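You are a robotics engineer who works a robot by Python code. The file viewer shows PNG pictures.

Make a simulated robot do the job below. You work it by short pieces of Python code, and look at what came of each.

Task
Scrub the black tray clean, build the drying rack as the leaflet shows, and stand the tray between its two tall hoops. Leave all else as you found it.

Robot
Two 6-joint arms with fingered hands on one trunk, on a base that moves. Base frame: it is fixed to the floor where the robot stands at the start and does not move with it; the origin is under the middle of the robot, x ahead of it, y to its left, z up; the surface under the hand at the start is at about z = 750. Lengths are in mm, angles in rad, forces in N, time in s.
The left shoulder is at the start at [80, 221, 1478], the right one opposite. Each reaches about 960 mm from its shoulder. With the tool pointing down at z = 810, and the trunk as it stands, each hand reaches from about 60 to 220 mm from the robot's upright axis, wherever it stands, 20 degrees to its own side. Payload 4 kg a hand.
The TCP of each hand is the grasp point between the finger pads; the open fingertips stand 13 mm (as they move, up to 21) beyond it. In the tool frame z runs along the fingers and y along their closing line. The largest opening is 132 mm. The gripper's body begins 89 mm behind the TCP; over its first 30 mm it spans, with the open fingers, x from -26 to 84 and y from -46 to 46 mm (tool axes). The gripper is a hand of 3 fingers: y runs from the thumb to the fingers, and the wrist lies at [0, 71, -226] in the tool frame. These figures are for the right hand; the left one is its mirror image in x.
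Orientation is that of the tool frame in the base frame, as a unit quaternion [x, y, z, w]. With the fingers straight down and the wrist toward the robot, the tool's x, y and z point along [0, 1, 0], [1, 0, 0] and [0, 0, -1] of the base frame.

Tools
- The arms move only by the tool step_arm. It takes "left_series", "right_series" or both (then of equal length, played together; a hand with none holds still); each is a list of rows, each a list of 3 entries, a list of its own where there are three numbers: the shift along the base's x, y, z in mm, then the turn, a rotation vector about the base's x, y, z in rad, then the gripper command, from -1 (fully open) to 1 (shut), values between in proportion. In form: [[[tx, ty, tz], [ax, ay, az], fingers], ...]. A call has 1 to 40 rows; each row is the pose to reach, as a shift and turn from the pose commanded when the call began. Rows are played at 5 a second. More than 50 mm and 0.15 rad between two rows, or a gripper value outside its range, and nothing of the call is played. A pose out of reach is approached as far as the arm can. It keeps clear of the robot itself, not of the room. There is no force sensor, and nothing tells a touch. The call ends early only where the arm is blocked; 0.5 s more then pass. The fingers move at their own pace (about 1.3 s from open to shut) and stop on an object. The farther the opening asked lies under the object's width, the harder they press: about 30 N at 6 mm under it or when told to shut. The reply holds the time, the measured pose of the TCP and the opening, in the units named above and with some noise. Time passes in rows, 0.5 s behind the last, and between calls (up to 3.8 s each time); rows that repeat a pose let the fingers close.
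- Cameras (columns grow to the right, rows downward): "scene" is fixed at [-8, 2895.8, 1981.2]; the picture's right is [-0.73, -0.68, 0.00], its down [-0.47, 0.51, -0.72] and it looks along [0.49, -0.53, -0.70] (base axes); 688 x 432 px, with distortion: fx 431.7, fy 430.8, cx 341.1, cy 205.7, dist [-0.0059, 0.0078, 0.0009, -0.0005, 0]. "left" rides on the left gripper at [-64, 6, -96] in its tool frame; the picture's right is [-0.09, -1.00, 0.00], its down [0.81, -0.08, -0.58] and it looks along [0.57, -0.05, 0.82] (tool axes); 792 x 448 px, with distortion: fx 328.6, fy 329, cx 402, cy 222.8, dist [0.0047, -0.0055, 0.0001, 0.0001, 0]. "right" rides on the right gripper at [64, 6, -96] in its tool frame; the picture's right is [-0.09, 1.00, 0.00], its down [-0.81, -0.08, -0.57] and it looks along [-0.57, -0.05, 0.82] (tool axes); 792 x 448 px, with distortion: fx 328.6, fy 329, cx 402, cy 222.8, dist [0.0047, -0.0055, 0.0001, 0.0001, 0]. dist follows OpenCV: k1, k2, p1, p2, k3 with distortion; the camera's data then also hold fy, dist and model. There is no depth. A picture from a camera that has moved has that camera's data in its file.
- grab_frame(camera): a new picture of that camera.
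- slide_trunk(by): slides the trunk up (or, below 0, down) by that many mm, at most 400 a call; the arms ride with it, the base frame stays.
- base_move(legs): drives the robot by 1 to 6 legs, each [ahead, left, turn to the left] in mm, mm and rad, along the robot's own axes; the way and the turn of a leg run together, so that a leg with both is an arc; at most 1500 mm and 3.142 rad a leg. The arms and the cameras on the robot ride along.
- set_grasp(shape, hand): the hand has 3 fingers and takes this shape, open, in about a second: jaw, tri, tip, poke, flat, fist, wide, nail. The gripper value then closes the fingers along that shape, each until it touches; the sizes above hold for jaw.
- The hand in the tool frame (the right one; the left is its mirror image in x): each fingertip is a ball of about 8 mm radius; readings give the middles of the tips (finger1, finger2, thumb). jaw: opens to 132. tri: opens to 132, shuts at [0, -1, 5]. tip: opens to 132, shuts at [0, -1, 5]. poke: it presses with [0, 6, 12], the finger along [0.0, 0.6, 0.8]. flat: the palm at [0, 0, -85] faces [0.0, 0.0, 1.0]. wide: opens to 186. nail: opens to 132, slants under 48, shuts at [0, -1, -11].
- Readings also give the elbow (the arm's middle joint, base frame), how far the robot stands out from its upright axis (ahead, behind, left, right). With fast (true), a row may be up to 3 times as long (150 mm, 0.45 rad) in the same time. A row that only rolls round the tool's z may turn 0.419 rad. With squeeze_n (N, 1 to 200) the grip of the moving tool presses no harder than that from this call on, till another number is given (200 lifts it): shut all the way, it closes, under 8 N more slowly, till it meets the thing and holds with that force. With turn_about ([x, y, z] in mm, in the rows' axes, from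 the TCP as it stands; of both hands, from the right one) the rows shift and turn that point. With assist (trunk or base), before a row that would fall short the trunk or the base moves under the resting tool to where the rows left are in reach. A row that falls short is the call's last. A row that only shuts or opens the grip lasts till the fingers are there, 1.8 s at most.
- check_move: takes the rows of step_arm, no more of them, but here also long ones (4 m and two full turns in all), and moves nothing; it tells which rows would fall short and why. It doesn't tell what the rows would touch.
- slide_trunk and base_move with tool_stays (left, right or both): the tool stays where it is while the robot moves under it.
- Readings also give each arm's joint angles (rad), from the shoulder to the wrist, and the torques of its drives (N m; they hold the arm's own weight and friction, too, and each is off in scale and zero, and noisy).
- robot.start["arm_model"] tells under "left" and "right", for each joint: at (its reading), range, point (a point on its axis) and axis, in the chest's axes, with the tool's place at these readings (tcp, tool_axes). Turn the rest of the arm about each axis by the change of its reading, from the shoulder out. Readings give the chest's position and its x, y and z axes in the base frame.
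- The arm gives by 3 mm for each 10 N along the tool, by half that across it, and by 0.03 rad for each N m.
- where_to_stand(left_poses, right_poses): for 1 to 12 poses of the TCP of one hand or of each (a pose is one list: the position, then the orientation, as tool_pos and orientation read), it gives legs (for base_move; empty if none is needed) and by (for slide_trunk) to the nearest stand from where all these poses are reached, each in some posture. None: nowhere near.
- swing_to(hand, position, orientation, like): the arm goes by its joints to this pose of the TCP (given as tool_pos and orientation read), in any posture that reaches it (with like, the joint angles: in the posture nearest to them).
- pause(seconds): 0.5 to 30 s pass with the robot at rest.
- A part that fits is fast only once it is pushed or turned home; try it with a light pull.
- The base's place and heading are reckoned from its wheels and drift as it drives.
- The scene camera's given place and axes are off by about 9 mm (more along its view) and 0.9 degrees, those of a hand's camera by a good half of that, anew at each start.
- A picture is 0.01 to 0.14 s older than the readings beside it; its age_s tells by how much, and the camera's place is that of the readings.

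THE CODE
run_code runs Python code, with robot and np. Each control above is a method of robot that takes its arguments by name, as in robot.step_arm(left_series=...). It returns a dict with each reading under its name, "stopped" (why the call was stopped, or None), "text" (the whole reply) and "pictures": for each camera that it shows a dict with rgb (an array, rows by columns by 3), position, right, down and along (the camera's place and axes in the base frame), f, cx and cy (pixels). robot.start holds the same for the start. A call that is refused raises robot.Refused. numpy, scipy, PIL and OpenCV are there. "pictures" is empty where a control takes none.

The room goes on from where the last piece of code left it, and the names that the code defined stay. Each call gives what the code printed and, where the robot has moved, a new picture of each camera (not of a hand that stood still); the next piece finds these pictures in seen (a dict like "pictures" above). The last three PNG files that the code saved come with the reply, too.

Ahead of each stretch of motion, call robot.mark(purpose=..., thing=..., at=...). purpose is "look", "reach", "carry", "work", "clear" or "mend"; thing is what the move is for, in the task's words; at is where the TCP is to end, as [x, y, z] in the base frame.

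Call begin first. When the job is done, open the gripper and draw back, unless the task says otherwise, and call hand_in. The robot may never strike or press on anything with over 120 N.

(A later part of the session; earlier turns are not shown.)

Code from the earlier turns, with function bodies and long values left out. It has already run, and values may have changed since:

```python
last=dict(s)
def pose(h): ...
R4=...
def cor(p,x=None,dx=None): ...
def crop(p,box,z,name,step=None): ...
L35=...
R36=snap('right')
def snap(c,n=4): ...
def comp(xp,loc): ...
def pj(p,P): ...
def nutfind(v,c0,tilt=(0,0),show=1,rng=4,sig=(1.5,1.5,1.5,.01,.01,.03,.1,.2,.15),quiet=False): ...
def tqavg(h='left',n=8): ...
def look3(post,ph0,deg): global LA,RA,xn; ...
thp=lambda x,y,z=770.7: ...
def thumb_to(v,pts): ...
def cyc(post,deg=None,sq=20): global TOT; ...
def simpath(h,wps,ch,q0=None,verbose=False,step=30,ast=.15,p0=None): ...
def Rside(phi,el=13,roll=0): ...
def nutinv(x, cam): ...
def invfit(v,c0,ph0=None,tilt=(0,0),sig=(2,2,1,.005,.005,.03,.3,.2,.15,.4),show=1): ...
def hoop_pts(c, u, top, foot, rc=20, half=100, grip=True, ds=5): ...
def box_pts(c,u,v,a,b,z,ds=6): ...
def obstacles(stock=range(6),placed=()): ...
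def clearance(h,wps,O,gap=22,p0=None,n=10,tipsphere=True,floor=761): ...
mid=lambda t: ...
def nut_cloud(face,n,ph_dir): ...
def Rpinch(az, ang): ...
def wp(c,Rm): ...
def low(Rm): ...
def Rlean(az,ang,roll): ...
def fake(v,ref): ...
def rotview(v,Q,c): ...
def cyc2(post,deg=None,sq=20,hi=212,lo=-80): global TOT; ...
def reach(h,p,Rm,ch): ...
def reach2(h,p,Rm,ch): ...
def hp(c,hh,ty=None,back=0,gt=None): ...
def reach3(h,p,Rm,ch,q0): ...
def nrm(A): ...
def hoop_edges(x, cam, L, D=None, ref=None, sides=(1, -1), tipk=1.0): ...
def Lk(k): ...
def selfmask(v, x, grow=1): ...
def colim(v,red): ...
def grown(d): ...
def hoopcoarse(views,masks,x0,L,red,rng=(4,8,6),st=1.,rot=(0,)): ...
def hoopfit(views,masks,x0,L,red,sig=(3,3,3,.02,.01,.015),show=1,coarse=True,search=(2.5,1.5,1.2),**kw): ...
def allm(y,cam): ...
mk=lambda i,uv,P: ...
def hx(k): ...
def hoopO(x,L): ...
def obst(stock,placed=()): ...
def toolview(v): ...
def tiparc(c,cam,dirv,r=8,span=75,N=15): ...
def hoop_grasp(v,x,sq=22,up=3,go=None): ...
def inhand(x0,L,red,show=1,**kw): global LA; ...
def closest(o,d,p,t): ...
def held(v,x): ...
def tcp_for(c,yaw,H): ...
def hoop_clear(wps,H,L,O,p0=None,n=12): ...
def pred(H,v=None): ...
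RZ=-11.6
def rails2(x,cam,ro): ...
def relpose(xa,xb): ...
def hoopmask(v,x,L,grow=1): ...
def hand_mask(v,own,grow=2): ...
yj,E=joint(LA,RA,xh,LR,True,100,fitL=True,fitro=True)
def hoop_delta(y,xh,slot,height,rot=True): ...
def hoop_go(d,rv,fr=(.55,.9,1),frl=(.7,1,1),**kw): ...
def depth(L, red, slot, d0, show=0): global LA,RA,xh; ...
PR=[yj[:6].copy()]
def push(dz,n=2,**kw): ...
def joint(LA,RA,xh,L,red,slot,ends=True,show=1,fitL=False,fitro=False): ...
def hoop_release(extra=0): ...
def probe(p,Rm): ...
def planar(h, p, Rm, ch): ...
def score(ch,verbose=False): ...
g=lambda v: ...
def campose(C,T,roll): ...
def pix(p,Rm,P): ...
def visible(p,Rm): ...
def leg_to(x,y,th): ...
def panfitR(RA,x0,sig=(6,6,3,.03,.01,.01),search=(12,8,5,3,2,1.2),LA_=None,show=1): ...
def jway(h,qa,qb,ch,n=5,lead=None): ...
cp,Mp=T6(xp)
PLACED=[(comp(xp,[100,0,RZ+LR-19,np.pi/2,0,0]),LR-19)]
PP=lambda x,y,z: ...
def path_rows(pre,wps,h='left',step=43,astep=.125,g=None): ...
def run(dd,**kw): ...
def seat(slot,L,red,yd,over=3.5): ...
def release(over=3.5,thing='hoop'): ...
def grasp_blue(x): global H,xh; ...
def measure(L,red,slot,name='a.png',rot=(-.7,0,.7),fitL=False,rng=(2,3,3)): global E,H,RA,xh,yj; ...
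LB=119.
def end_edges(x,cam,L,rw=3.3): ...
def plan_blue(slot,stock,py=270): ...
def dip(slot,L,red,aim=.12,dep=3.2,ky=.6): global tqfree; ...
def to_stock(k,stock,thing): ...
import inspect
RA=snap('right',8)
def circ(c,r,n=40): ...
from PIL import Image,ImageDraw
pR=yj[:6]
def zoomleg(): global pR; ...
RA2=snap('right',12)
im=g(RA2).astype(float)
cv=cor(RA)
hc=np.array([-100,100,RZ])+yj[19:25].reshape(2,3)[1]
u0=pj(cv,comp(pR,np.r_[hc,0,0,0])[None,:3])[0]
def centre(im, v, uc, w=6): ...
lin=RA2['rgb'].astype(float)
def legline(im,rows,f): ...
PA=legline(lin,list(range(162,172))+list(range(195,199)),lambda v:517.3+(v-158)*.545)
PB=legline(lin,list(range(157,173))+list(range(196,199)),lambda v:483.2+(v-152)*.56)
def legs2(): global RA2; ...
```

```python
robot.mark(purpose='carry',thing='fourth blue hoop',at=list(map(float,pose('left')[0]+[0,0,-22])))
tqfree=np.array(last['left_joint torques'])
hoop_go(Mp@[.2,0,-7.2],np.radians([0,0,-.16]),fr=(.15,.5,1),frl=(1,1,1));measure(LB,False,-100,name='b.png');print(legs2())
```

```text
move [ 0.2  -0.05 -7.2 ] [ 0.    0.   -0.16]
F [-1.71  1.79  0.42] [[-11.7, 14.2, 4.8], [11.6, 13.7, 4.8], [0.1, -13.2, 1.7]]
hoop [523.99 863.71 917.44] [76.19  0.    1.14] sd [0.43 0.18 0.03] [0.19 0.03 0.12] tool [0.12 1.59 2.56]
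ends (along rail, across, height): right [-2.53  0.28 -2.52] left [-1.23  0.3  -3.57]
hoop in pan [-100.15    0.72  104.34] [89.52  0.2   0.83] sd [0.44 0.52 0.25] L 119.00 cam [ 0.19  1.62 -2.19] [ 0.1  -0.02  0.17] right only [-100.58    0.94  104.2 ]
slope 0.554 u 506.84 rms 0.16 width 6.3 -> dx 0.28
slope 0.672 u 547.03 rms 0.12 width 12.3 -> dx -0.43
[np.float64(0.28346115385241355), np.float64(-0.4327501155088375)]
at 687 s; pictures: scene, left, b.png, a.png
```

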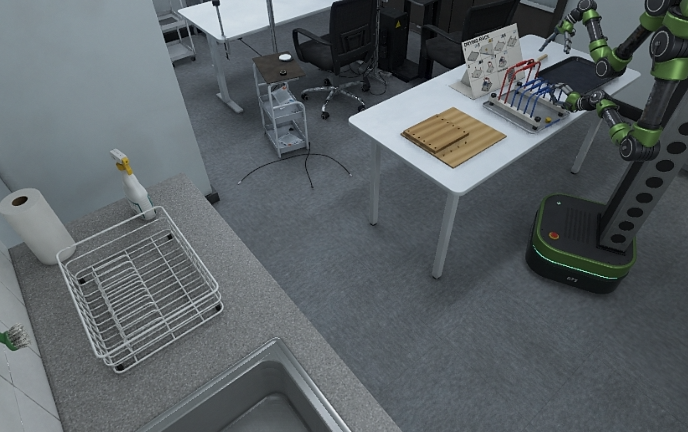

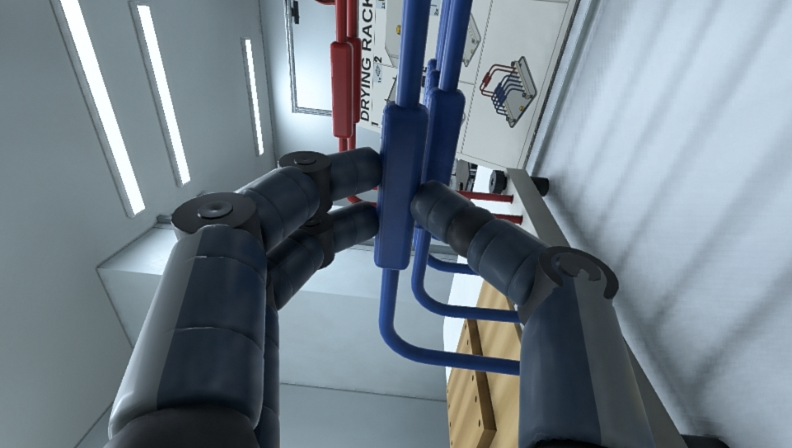

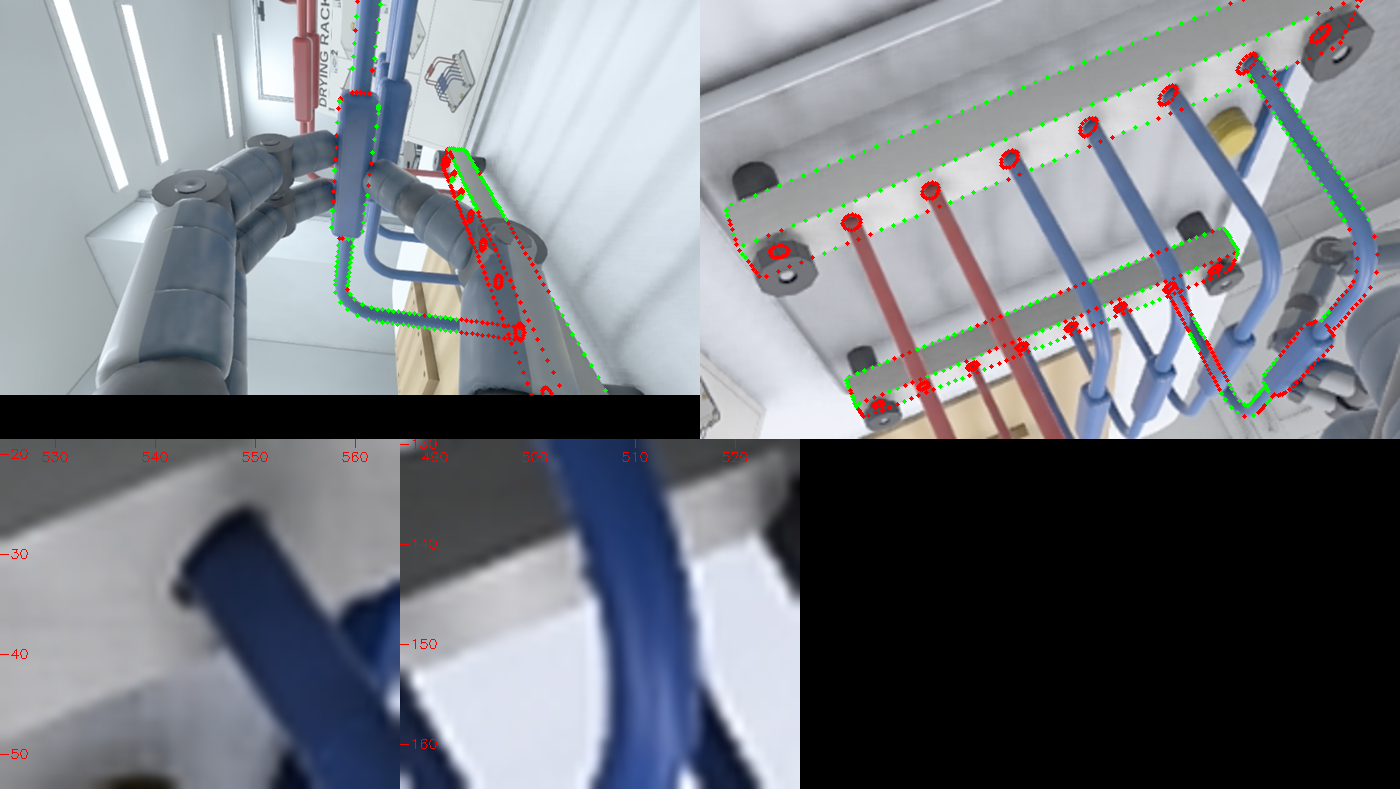

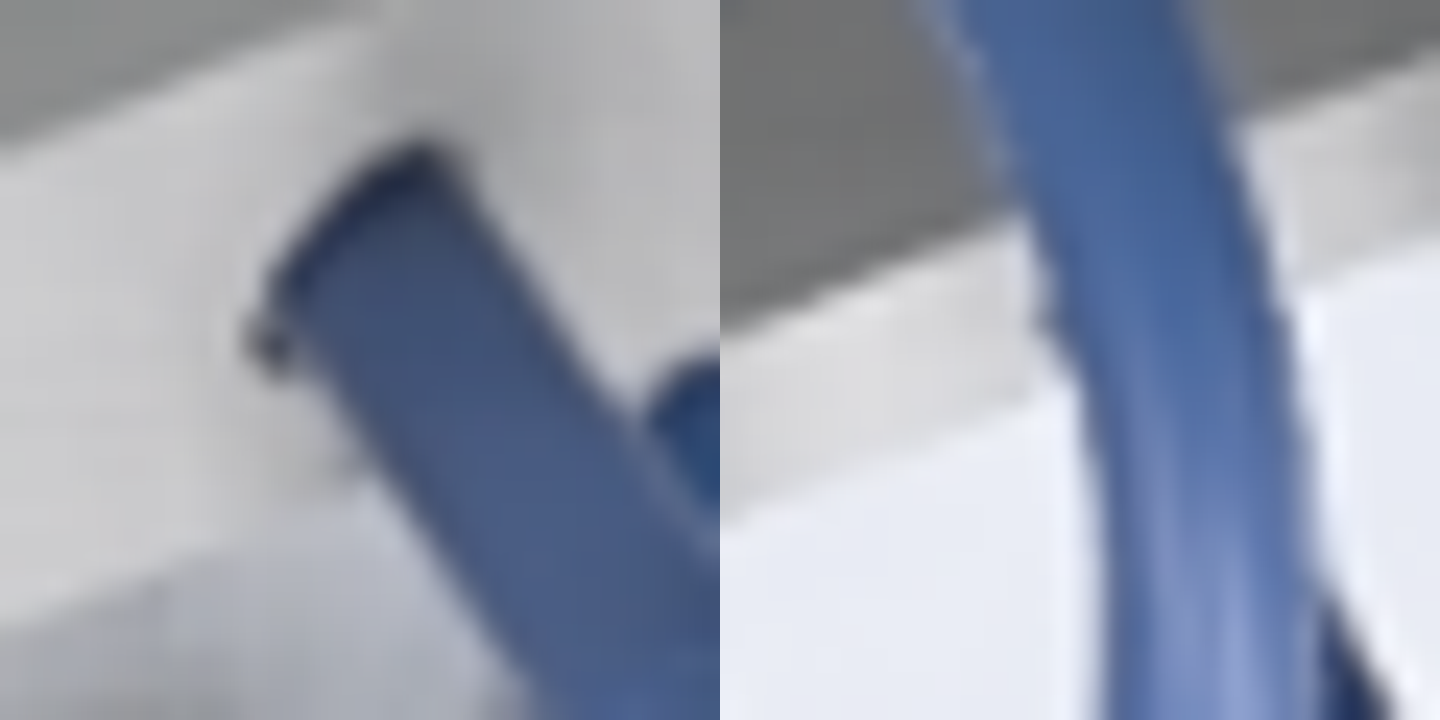

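```python
yd=seat(-100,LB,False,[0,0,3.0,0,0,np.radians(.6)],over=4)
```

```text
F [-2.44  2.97  9.41] [[-11.6, 14.7, 3.4], [12.0, 14.9, 4.5], [0.4, -12.1, 2.3]]
hoop [522.12 863.35 900.69] [75.95 -0.03  0.8 ] sd [0.41 0.18 0.03] [0.18 0.03 0.12] tool [0.73 2.63 2.68]
depth 18.6 (right 18.4 left 18.8) off [-1.13 -0.8 ] lean 0.13 pan [622.46 839.71 814.77] [-13.25   0.37   0.1 ]
at 689 s; pictures: scene, left, a.png
```

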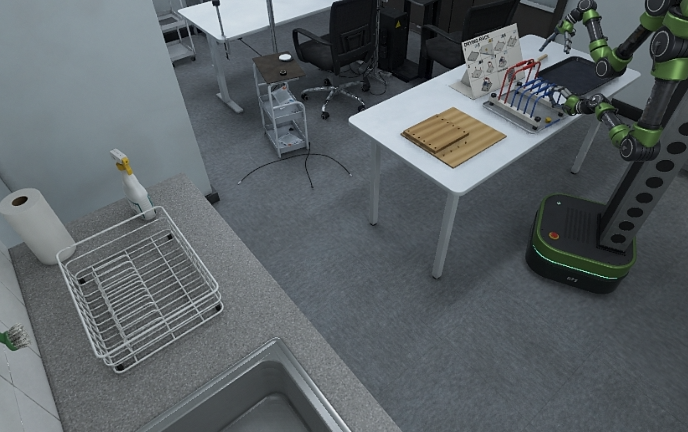

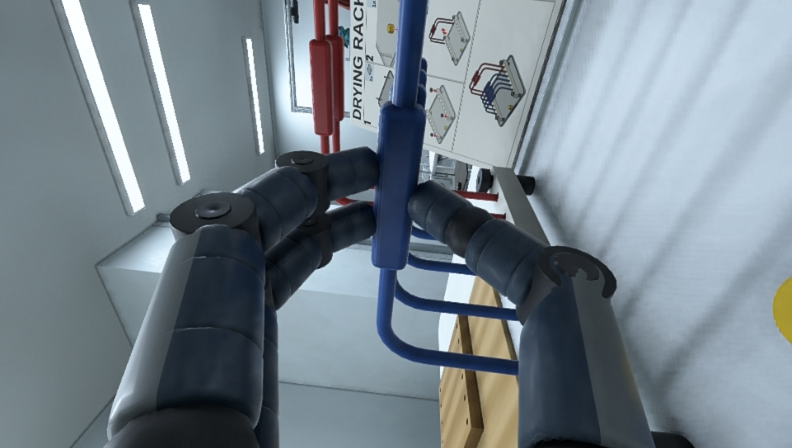

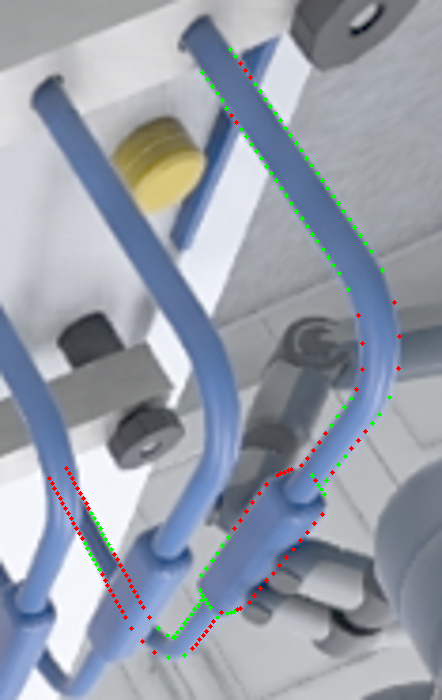

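```python
release(over=5,thing='fourth blue hoop');PLACED.append((comp(PR[0],[-100,0,RZ+LB-19,np.pi/2,0,0]),LB-19))
RA=snap('right',8);Image.fromarray(g(RA)).resize((1584,896),Image.BICUBIC).save('a.png')
SC=snap('scene',8);crop(SC,(440,10,660,150),6,'b.png')
print(pose('left'),pose('right'))
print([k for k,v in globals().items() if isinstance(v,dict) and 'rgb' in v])
```

```text
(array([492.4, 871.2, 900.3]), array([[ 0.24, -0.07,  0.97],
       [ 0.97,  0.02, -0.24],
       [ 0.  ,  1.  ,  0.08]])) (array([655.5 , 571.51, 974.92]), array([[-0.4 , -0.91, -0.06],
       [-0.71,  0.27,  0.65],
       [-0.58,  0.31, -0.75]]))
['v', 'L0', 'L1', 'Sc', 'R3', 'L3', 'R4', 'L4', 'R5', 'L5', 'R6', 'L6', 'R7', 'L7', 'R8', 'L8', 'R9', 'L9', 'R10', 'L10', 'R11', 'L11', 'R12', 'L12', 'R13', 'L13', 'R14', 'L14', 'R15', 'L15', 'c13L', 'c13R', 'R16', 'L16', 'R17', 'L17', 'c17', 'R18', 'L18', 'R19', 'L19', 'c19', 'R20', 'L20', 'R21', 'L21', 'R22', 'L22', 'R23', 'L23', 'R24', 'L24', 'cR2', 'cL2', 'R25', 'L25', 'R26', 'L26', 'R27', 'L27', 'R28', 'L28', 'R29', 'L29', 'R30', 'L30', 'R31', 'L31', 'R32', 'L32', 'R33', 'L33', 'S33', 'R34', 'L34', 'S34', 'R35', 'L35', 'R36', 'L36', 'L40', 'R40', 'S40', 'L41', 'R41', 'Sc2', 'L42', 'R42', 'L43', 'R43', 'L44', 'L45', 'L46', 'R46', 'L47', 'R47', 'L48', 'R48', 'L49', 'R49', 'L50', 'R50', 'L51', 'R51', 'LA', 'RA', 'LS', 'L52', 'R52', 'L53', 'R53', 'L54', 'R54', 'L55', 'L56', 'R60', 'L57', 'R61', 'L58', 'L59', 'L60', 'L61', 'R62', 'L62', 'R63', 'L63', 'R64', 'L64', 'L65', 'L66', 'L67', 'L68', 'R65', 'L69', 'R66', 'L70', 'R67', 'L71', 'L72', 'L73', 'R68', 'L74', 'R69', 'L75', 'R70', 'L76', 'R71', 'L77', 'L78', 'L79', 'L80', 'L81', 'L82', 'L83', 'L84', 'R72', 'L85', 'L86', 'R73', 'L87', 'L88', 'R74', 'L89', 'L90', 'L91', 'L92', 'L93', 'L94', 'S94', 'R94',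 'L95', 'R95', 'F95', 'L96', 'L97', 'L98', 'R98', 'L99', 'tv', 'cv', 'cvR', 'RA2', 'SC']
at 690 s; pictures: scene, left, a.png, b.png
```

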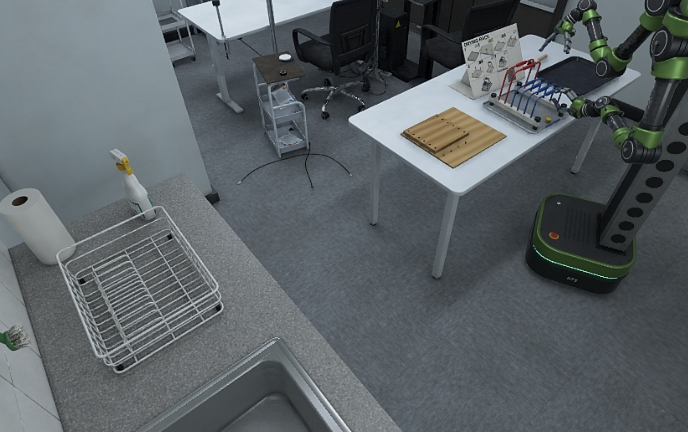

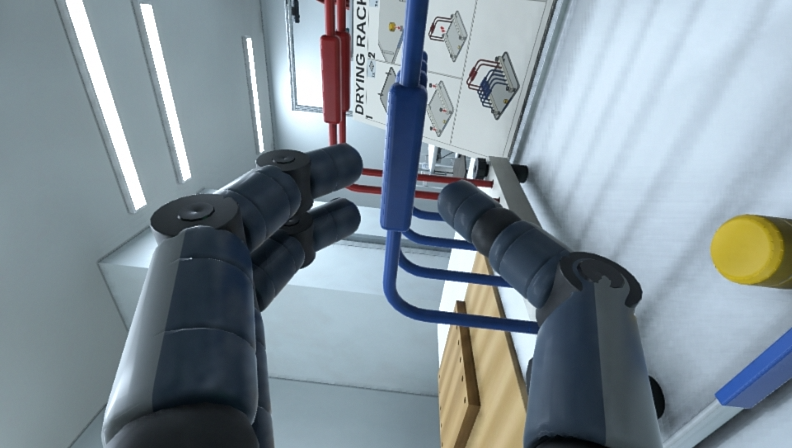

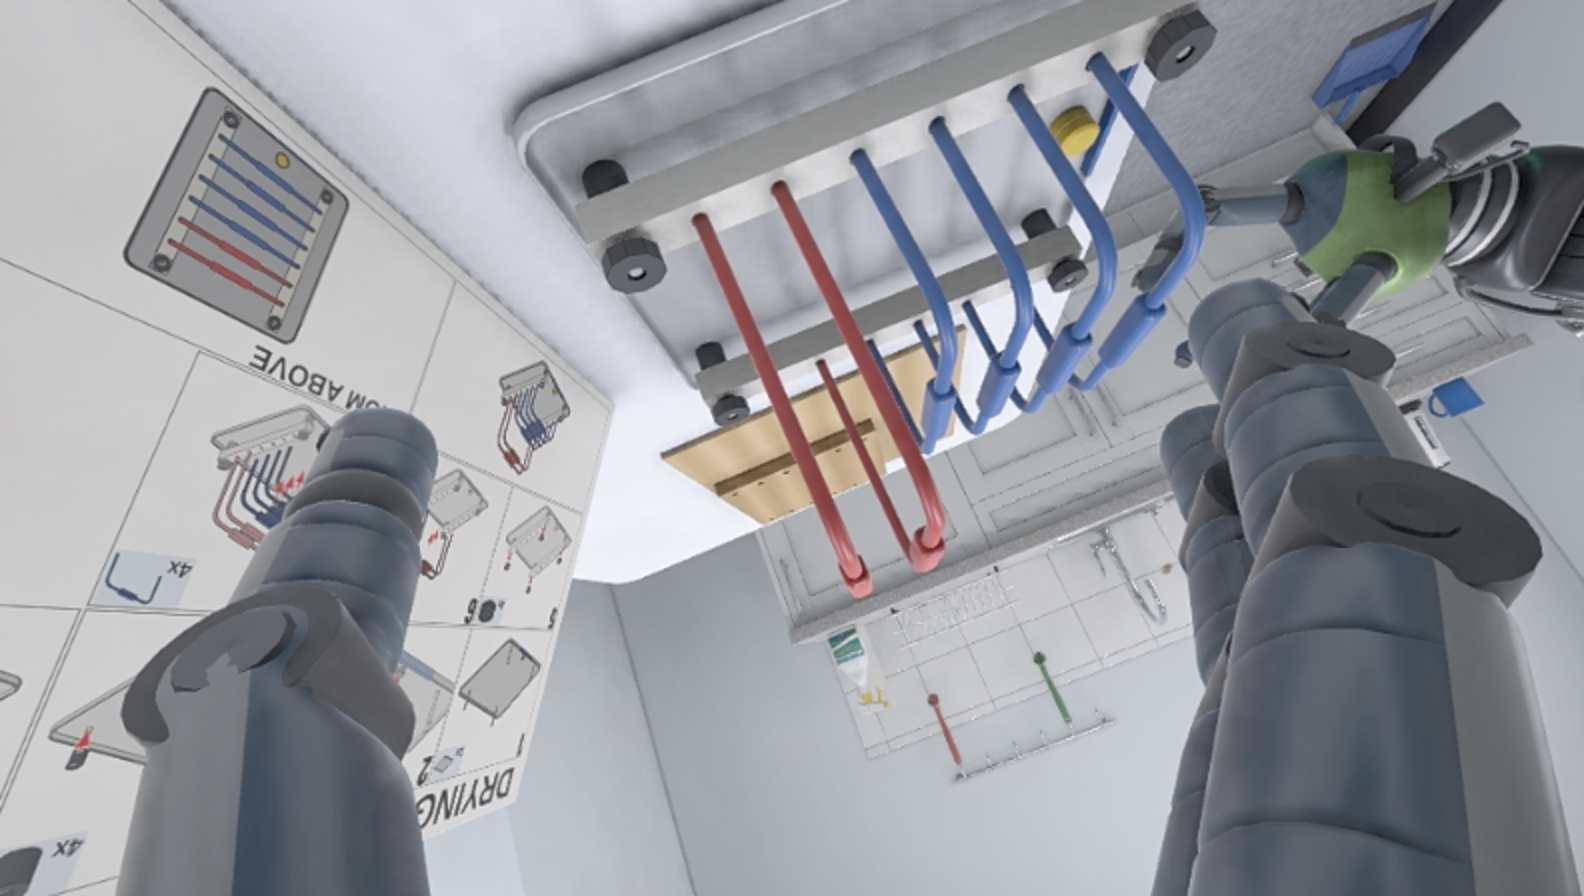

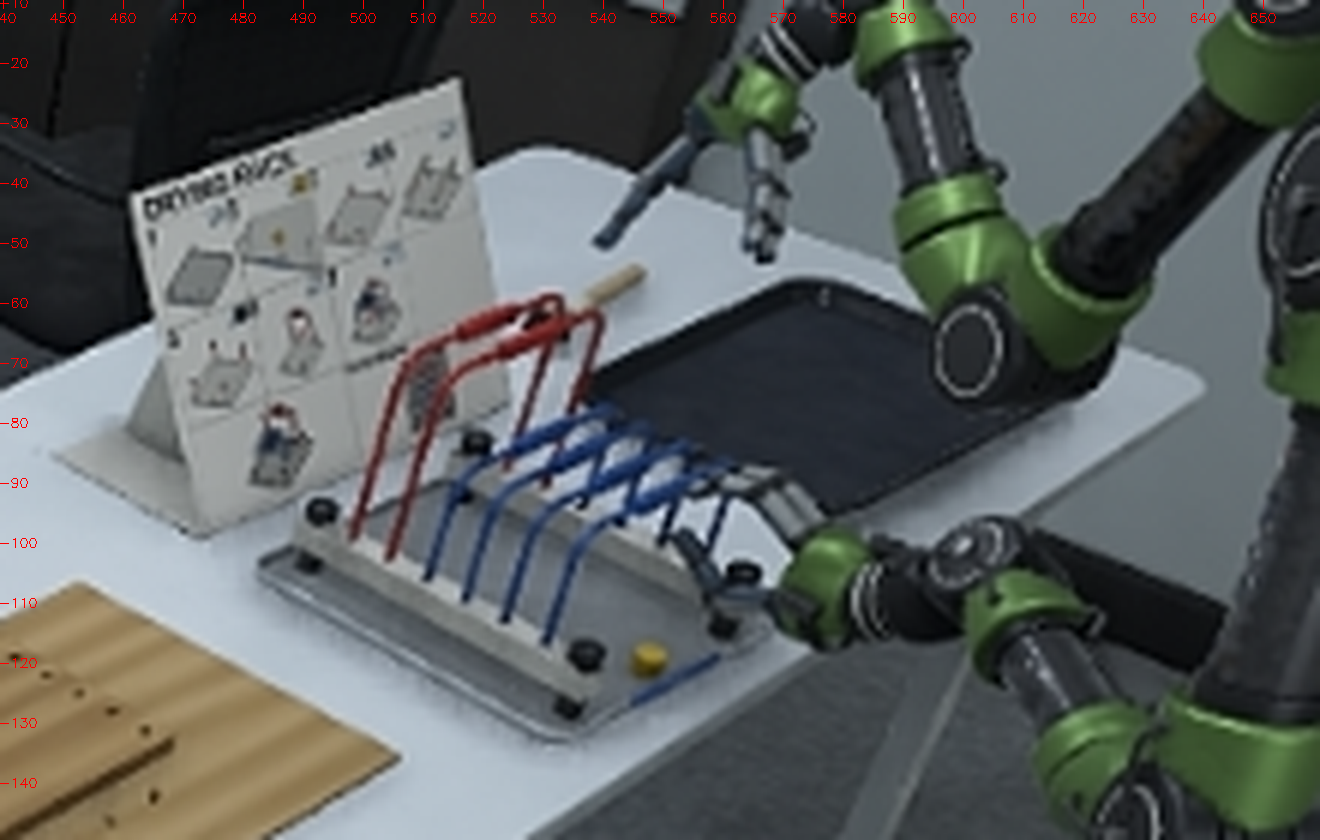

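```python
names=[k for k,v in globals().items() if isinstance(v,dict) and 'rgb' in v and k[0] in 'LR' and k[1:].isdigit() and int(k[1:])<=42]
T=[]
for k in names:
    v=globals()[k];I=Image.fromarray(g(v)).resize((264,149));ImageDraw.Draw(I).text((2,2),k+' %d,%d,%d'%tuple(v['position']),fill=(255,0,0));T.append(I)
print(len(T))
for j,nm in enumerate(['a.png','b.png']):
    W=Image.new('RGB',(264*6,149*7))
    for i,I in enumerate(T[j*42:(j+1)*42]): W.paste(I,(264*(i%6),149*(i//6)))
    W.save(nm)
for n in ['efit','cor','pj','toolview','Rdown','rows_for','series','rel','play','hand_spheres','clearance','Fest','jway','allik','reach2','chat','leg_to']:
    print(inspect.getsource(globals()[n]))
```

```text
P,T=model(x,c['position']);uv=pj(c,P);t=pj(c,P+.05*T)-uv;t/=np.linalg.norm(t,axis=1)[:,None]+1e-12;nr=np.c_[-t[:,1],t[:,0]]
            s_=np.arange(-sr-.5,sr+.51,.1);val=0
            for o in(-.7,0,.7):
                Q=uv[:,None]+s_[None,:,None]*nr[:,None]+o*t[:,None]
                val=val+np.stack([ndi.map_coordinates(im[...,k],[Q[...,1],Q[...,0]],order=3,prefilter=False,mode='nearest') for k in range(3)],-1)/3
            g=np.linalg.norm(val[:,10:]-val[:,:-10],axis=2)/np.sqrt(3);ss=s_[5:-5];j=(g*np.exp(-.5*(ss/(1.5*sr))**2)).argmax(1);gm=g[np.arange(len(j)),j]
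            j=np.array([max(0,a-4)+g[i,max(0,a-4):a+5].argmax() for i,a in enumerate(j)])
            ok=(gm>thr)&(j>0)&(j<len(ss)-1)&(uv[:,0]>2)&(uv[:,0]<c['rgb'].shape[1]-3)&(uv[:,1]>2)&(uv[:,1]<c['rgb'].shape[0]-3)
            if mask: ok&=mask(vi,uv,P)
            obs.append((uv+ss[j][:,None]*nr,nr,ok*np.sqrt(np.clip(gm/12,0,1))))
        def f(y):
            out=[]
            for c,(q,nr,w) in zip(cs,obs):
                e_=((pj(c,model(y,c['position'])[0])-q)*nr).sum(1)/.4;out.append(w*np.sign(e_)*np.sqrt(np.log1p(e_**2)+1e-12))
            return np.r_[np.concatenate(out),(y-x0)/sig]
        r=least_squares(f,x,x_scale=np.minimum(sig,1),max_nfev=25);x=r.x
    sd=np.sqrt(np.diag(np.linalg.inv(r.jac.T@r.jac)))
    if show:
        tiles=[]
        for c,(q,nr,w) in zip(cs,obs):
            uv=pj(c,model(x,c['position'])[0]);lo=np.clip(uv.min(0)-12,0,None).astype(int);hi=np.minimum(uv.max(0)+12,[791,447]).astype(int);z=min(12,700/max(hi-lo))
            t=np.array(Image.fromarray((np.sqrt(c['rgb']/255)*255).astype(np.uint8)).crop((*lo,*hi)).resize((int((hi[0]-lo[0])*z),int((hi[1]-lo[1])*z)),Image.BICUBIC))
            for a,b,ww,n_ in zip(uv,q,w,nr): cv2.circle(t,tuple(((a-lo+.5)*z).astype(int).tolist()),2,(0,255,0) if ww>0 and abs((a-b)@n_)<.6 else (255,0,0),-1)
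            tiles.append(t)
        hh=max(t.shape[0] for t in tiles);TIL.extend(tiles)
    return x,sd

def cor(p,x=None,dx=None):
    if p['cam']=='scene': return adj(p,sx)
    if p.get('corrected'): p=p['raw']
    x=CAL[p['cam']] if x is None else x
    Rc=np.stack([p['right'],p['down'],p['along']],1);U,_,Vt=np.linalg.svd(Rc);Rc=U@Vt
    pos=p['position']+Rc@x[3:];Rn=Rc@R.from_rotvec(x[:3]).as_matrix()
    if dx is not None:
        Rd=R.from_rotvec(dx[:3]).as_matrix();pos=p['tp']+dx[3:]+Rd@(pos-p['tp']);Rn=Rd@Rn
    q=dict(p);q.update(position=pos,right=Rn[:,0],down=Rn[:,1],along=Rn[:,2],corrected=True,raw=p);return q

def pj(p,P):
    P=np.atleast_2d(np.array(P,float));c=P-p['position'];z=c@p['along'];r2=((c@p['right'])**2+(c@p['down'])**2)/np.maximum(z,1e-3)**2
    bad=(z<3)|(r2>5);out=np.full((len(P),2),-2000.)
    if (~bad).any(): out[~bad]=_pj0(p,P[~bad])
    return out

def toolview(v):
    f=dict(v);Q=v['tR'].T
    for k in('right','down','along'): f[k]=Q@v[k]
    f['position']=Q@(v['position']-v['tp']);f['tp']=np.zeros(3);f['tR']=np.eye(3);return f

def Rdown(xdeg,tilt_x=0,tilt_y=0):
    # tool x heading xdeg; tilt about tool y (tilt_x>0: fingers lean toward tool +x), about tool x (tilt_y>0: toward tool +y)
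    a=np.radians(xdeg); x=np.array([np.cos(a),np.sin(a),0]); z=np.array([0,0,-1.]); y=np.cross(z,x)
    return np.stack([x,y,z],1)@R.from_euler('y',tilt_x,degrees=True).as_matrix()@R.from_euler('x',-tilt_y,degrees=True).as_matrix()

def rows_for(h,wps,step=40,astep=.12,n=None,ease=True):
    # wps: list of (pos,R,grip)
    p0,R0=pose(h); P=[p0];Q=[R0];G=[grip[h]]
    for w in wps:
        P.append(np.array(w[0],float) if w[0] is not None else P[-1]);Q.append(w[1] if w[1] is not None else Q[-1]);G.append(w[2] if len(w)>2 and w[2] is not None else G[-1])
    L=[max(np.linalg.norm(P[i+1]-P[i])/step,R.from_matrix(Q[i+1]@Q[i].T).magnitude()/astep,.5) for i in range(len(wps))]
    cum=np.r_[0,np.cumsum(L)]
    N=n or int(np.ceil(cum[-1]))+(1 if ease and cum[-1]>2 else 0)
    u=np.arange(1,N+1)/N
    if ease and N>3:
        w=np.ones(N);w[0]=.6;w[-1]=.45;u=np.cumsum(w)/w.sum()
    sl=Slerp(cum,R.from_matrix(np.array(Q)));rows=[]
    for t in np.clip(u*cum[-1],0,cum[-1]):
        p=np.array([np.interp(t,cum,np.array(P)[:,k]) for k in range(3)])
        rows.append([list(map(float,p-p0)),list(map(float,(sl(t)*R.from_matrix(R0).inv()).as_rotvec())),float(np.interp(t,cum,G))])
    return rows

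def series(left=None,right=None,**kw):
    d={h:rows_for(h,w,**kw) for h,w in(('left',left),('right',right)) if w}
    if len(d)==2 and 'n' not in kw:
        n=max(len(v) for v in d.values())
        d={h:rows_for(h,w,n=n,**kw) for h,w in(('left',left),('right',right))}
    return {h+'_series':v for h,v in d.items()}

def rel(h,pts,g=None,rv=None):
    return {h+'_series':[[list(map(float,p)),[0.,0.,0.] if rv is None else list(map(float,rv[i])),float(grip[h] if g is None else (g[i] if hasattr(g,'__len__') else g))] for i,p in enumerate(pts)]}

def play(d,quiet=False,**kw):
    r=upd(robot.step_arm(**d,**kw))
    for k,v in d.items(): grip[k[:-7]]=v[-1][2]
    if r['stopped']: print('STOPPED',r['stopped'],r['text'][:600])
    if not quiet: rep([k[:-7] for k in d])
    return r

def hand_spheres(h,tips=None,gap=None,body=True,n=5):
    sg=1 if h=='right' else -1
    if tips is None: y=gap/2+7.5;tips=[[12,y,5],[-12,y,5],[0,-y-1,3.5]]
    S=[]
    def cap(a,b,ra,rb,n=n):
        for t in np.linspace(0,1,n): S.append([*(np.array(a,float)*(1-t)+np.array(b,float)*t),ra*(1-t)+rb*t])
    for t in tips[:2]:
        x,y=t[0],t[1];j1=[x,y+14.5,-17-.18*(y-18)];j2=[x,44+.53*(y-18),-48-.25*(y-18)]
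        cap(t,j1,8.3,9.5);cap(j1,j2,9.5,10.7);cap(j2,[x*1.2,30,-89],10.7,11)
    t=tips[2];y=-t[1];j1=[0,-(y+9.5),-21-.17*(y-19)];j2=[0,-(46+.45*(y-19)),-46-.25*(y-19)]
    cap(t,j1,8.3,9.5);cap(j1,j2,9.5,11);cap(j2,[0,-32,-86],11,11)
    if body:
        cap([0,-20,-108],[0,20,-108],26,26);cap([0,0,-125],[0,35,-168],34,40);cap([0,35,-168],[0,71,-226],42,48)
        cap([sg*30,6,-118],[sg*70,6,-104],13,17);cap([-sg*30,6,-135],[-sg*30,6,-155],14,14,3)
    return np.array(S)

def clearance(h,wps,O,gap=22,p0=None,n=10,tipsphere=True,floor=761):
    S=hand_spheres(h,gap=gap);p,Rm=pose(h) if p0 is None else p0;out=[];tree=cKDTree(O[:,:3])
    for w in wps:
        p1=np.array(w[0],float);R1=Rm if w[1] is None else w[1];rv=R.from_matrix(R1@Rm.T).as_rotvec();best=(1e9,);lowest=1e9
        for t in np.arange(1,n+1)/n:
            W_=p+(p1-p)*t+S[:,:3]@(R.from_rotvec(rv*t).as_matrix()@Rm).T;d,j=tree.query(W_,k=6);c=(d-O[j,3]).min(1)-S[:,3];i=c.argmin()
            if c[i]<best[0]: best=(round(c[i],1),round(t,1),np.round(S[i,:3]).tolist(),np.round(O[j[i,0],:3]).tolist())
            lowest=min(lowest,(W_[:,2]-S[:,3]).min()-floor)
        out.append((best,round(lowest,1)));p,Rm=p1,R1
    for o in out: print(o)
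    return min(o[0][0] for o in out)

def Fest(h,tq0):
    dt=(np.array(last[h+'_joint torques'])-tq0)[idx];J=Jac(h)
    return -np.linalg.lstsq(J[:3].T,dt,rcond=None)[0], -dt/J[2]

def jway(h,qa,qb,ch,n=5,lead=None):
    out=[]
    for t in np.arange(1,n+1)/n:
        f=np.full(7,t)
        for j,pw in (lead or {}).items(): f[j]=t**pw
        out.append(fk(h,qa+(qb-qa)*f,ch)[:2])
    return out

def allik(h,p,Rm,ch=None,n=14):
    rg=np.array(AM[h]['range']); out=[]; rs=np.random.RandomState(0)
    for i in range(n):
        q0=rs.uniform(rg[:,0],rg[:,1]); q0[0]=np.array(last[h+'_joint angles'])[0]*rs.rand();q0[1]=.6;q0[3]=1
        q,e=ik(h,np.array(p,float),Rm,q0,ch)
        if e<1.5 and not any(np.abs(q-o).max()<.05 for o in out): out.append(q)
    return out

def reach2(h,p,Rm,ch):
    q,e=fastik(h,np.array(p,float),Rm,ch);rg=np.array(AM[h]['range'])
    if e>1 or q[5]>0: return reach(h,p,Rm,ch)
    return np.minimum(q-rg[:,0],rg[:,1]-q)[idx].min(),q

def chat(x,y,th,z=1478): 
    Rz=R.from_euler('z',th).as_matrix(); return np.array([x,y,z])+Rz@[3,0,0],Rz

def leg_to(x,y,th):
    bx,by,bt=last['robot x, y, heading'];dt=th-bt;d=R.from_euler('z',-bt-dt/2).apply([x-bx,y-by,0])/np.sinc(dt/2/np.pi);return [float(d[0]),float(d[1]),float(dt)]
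at 690 s; pictures: a.png, b.png
```

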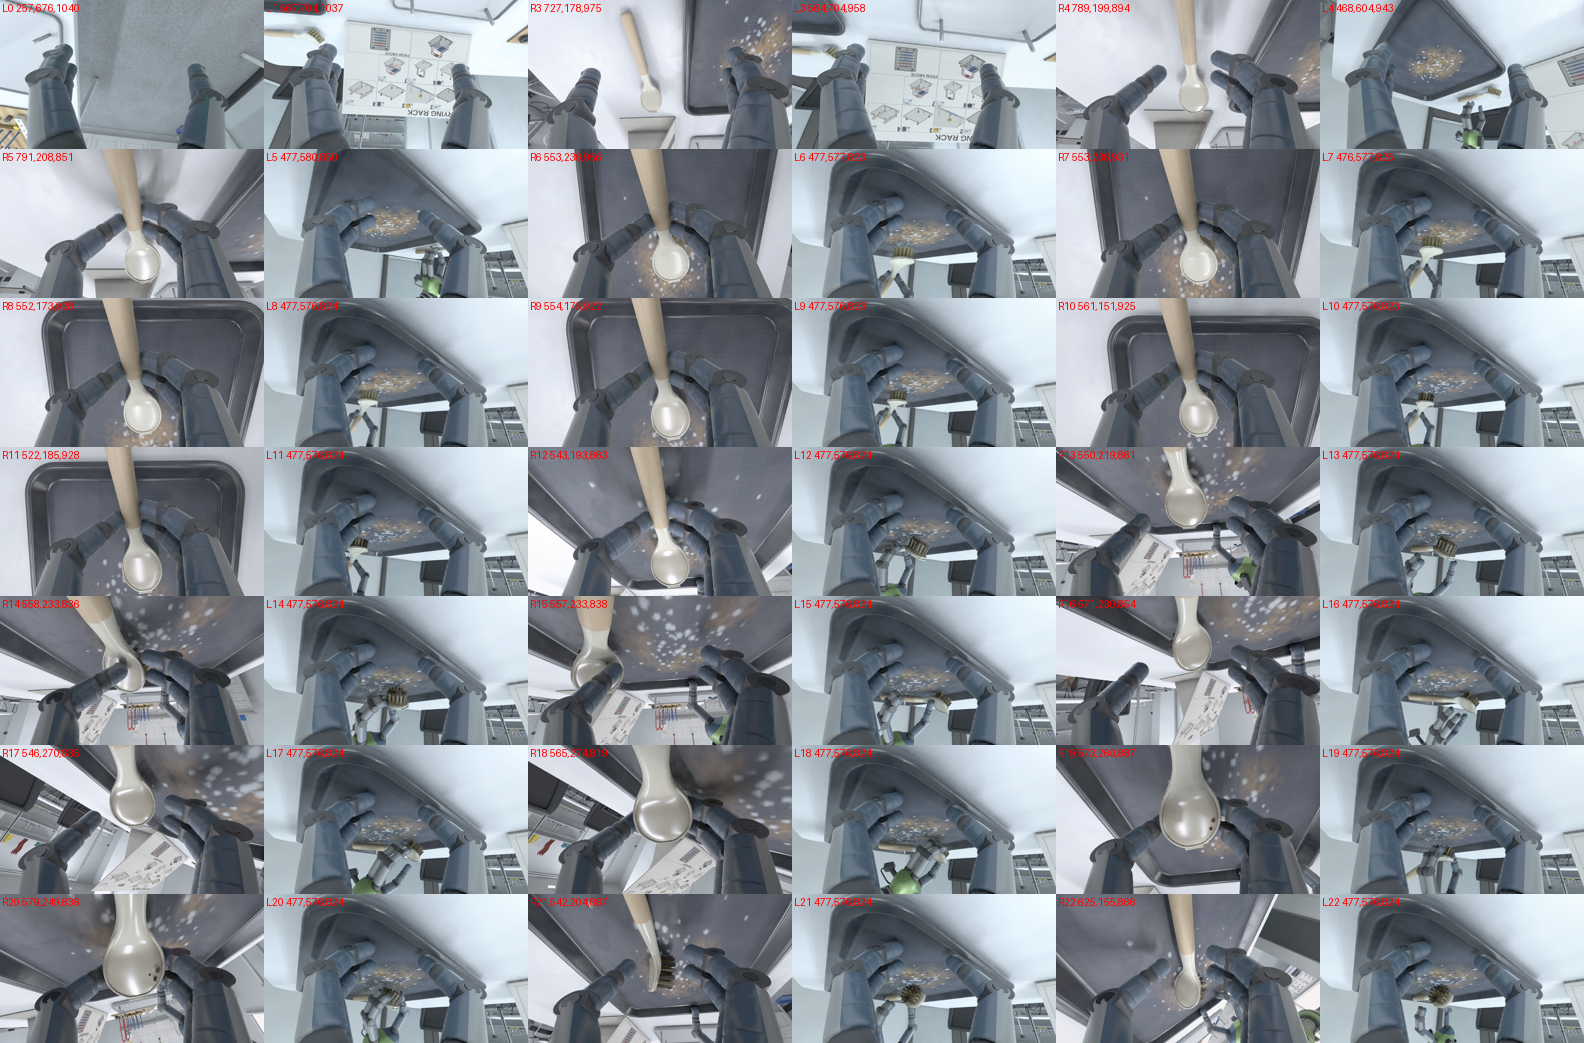

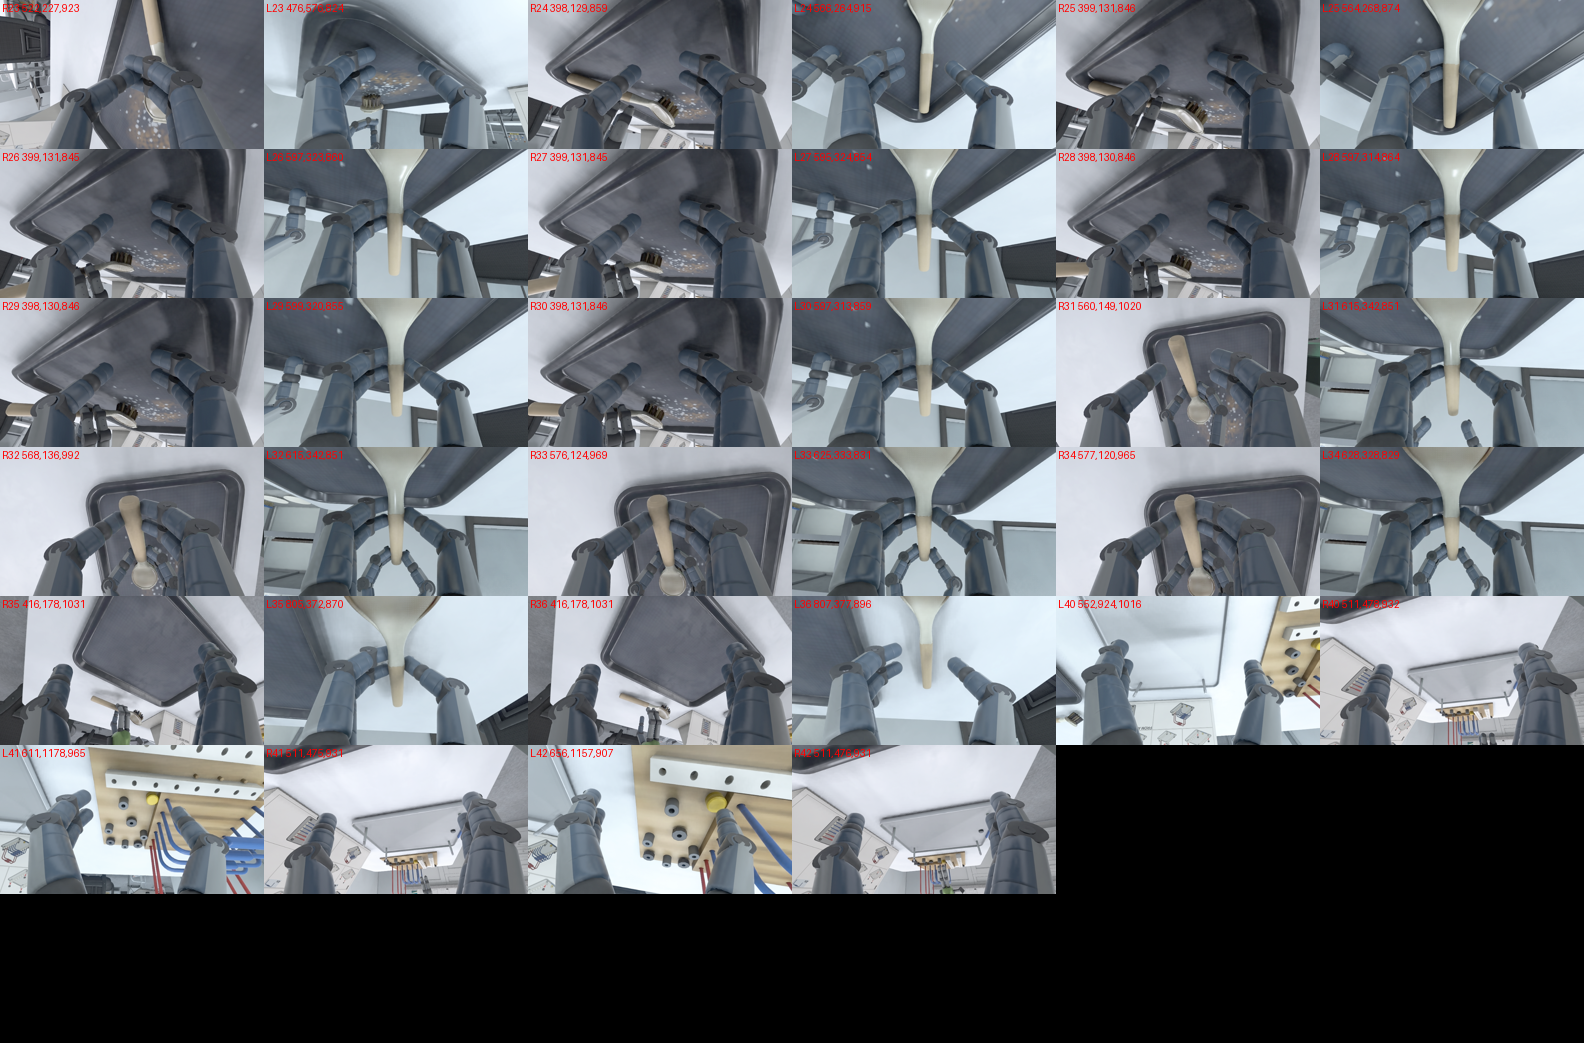

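```python
def big(v,z=2,rot=True):
    I=Image.fromarray(g(v)).resize((792*z,448*z),Image.BICUBIC);return I.rotate(180) if rot else I
big(R36,rot=False).save('a.png');big(L35,rot=False).save('b.png');big(R4,rot=False).save('c.png')
for k in('R36','L35','L36','R4','R3','R5','L5','R30','L34'):
    v=globals()[k];print(k,v['position'],v['along'])
```

```text
R36 [ 416.5  178.4 1031.8] [ 0.58  0.27 -0.77]
L35 [805.8 372.8 870.8] [-0.03 -0.69 -0.72]
L36 [807.3 377.7 896.2] [-0.06 -0.72 -0.69]
R4 [789.  199.5 894.2] [ 0.13  0.72 -0.68]
R3 [727.1 178.4 975.3] [ 0.17  0.55 -0.81]
R5 [791.8 208.  851.5] [ 0.13  0.74 -0.66]
L5 [477.2 580.4 850.7] [ 0.43 -0.8  -0.42]
R30 [398.5 131.3 846.9] [ 0.61  0.53 -0.58]
L34 [628.2 328.2 829.1] [-0.22 -0.95 -0.2 ]
at 690 s; pictures: a.png, b.png, c.png
```

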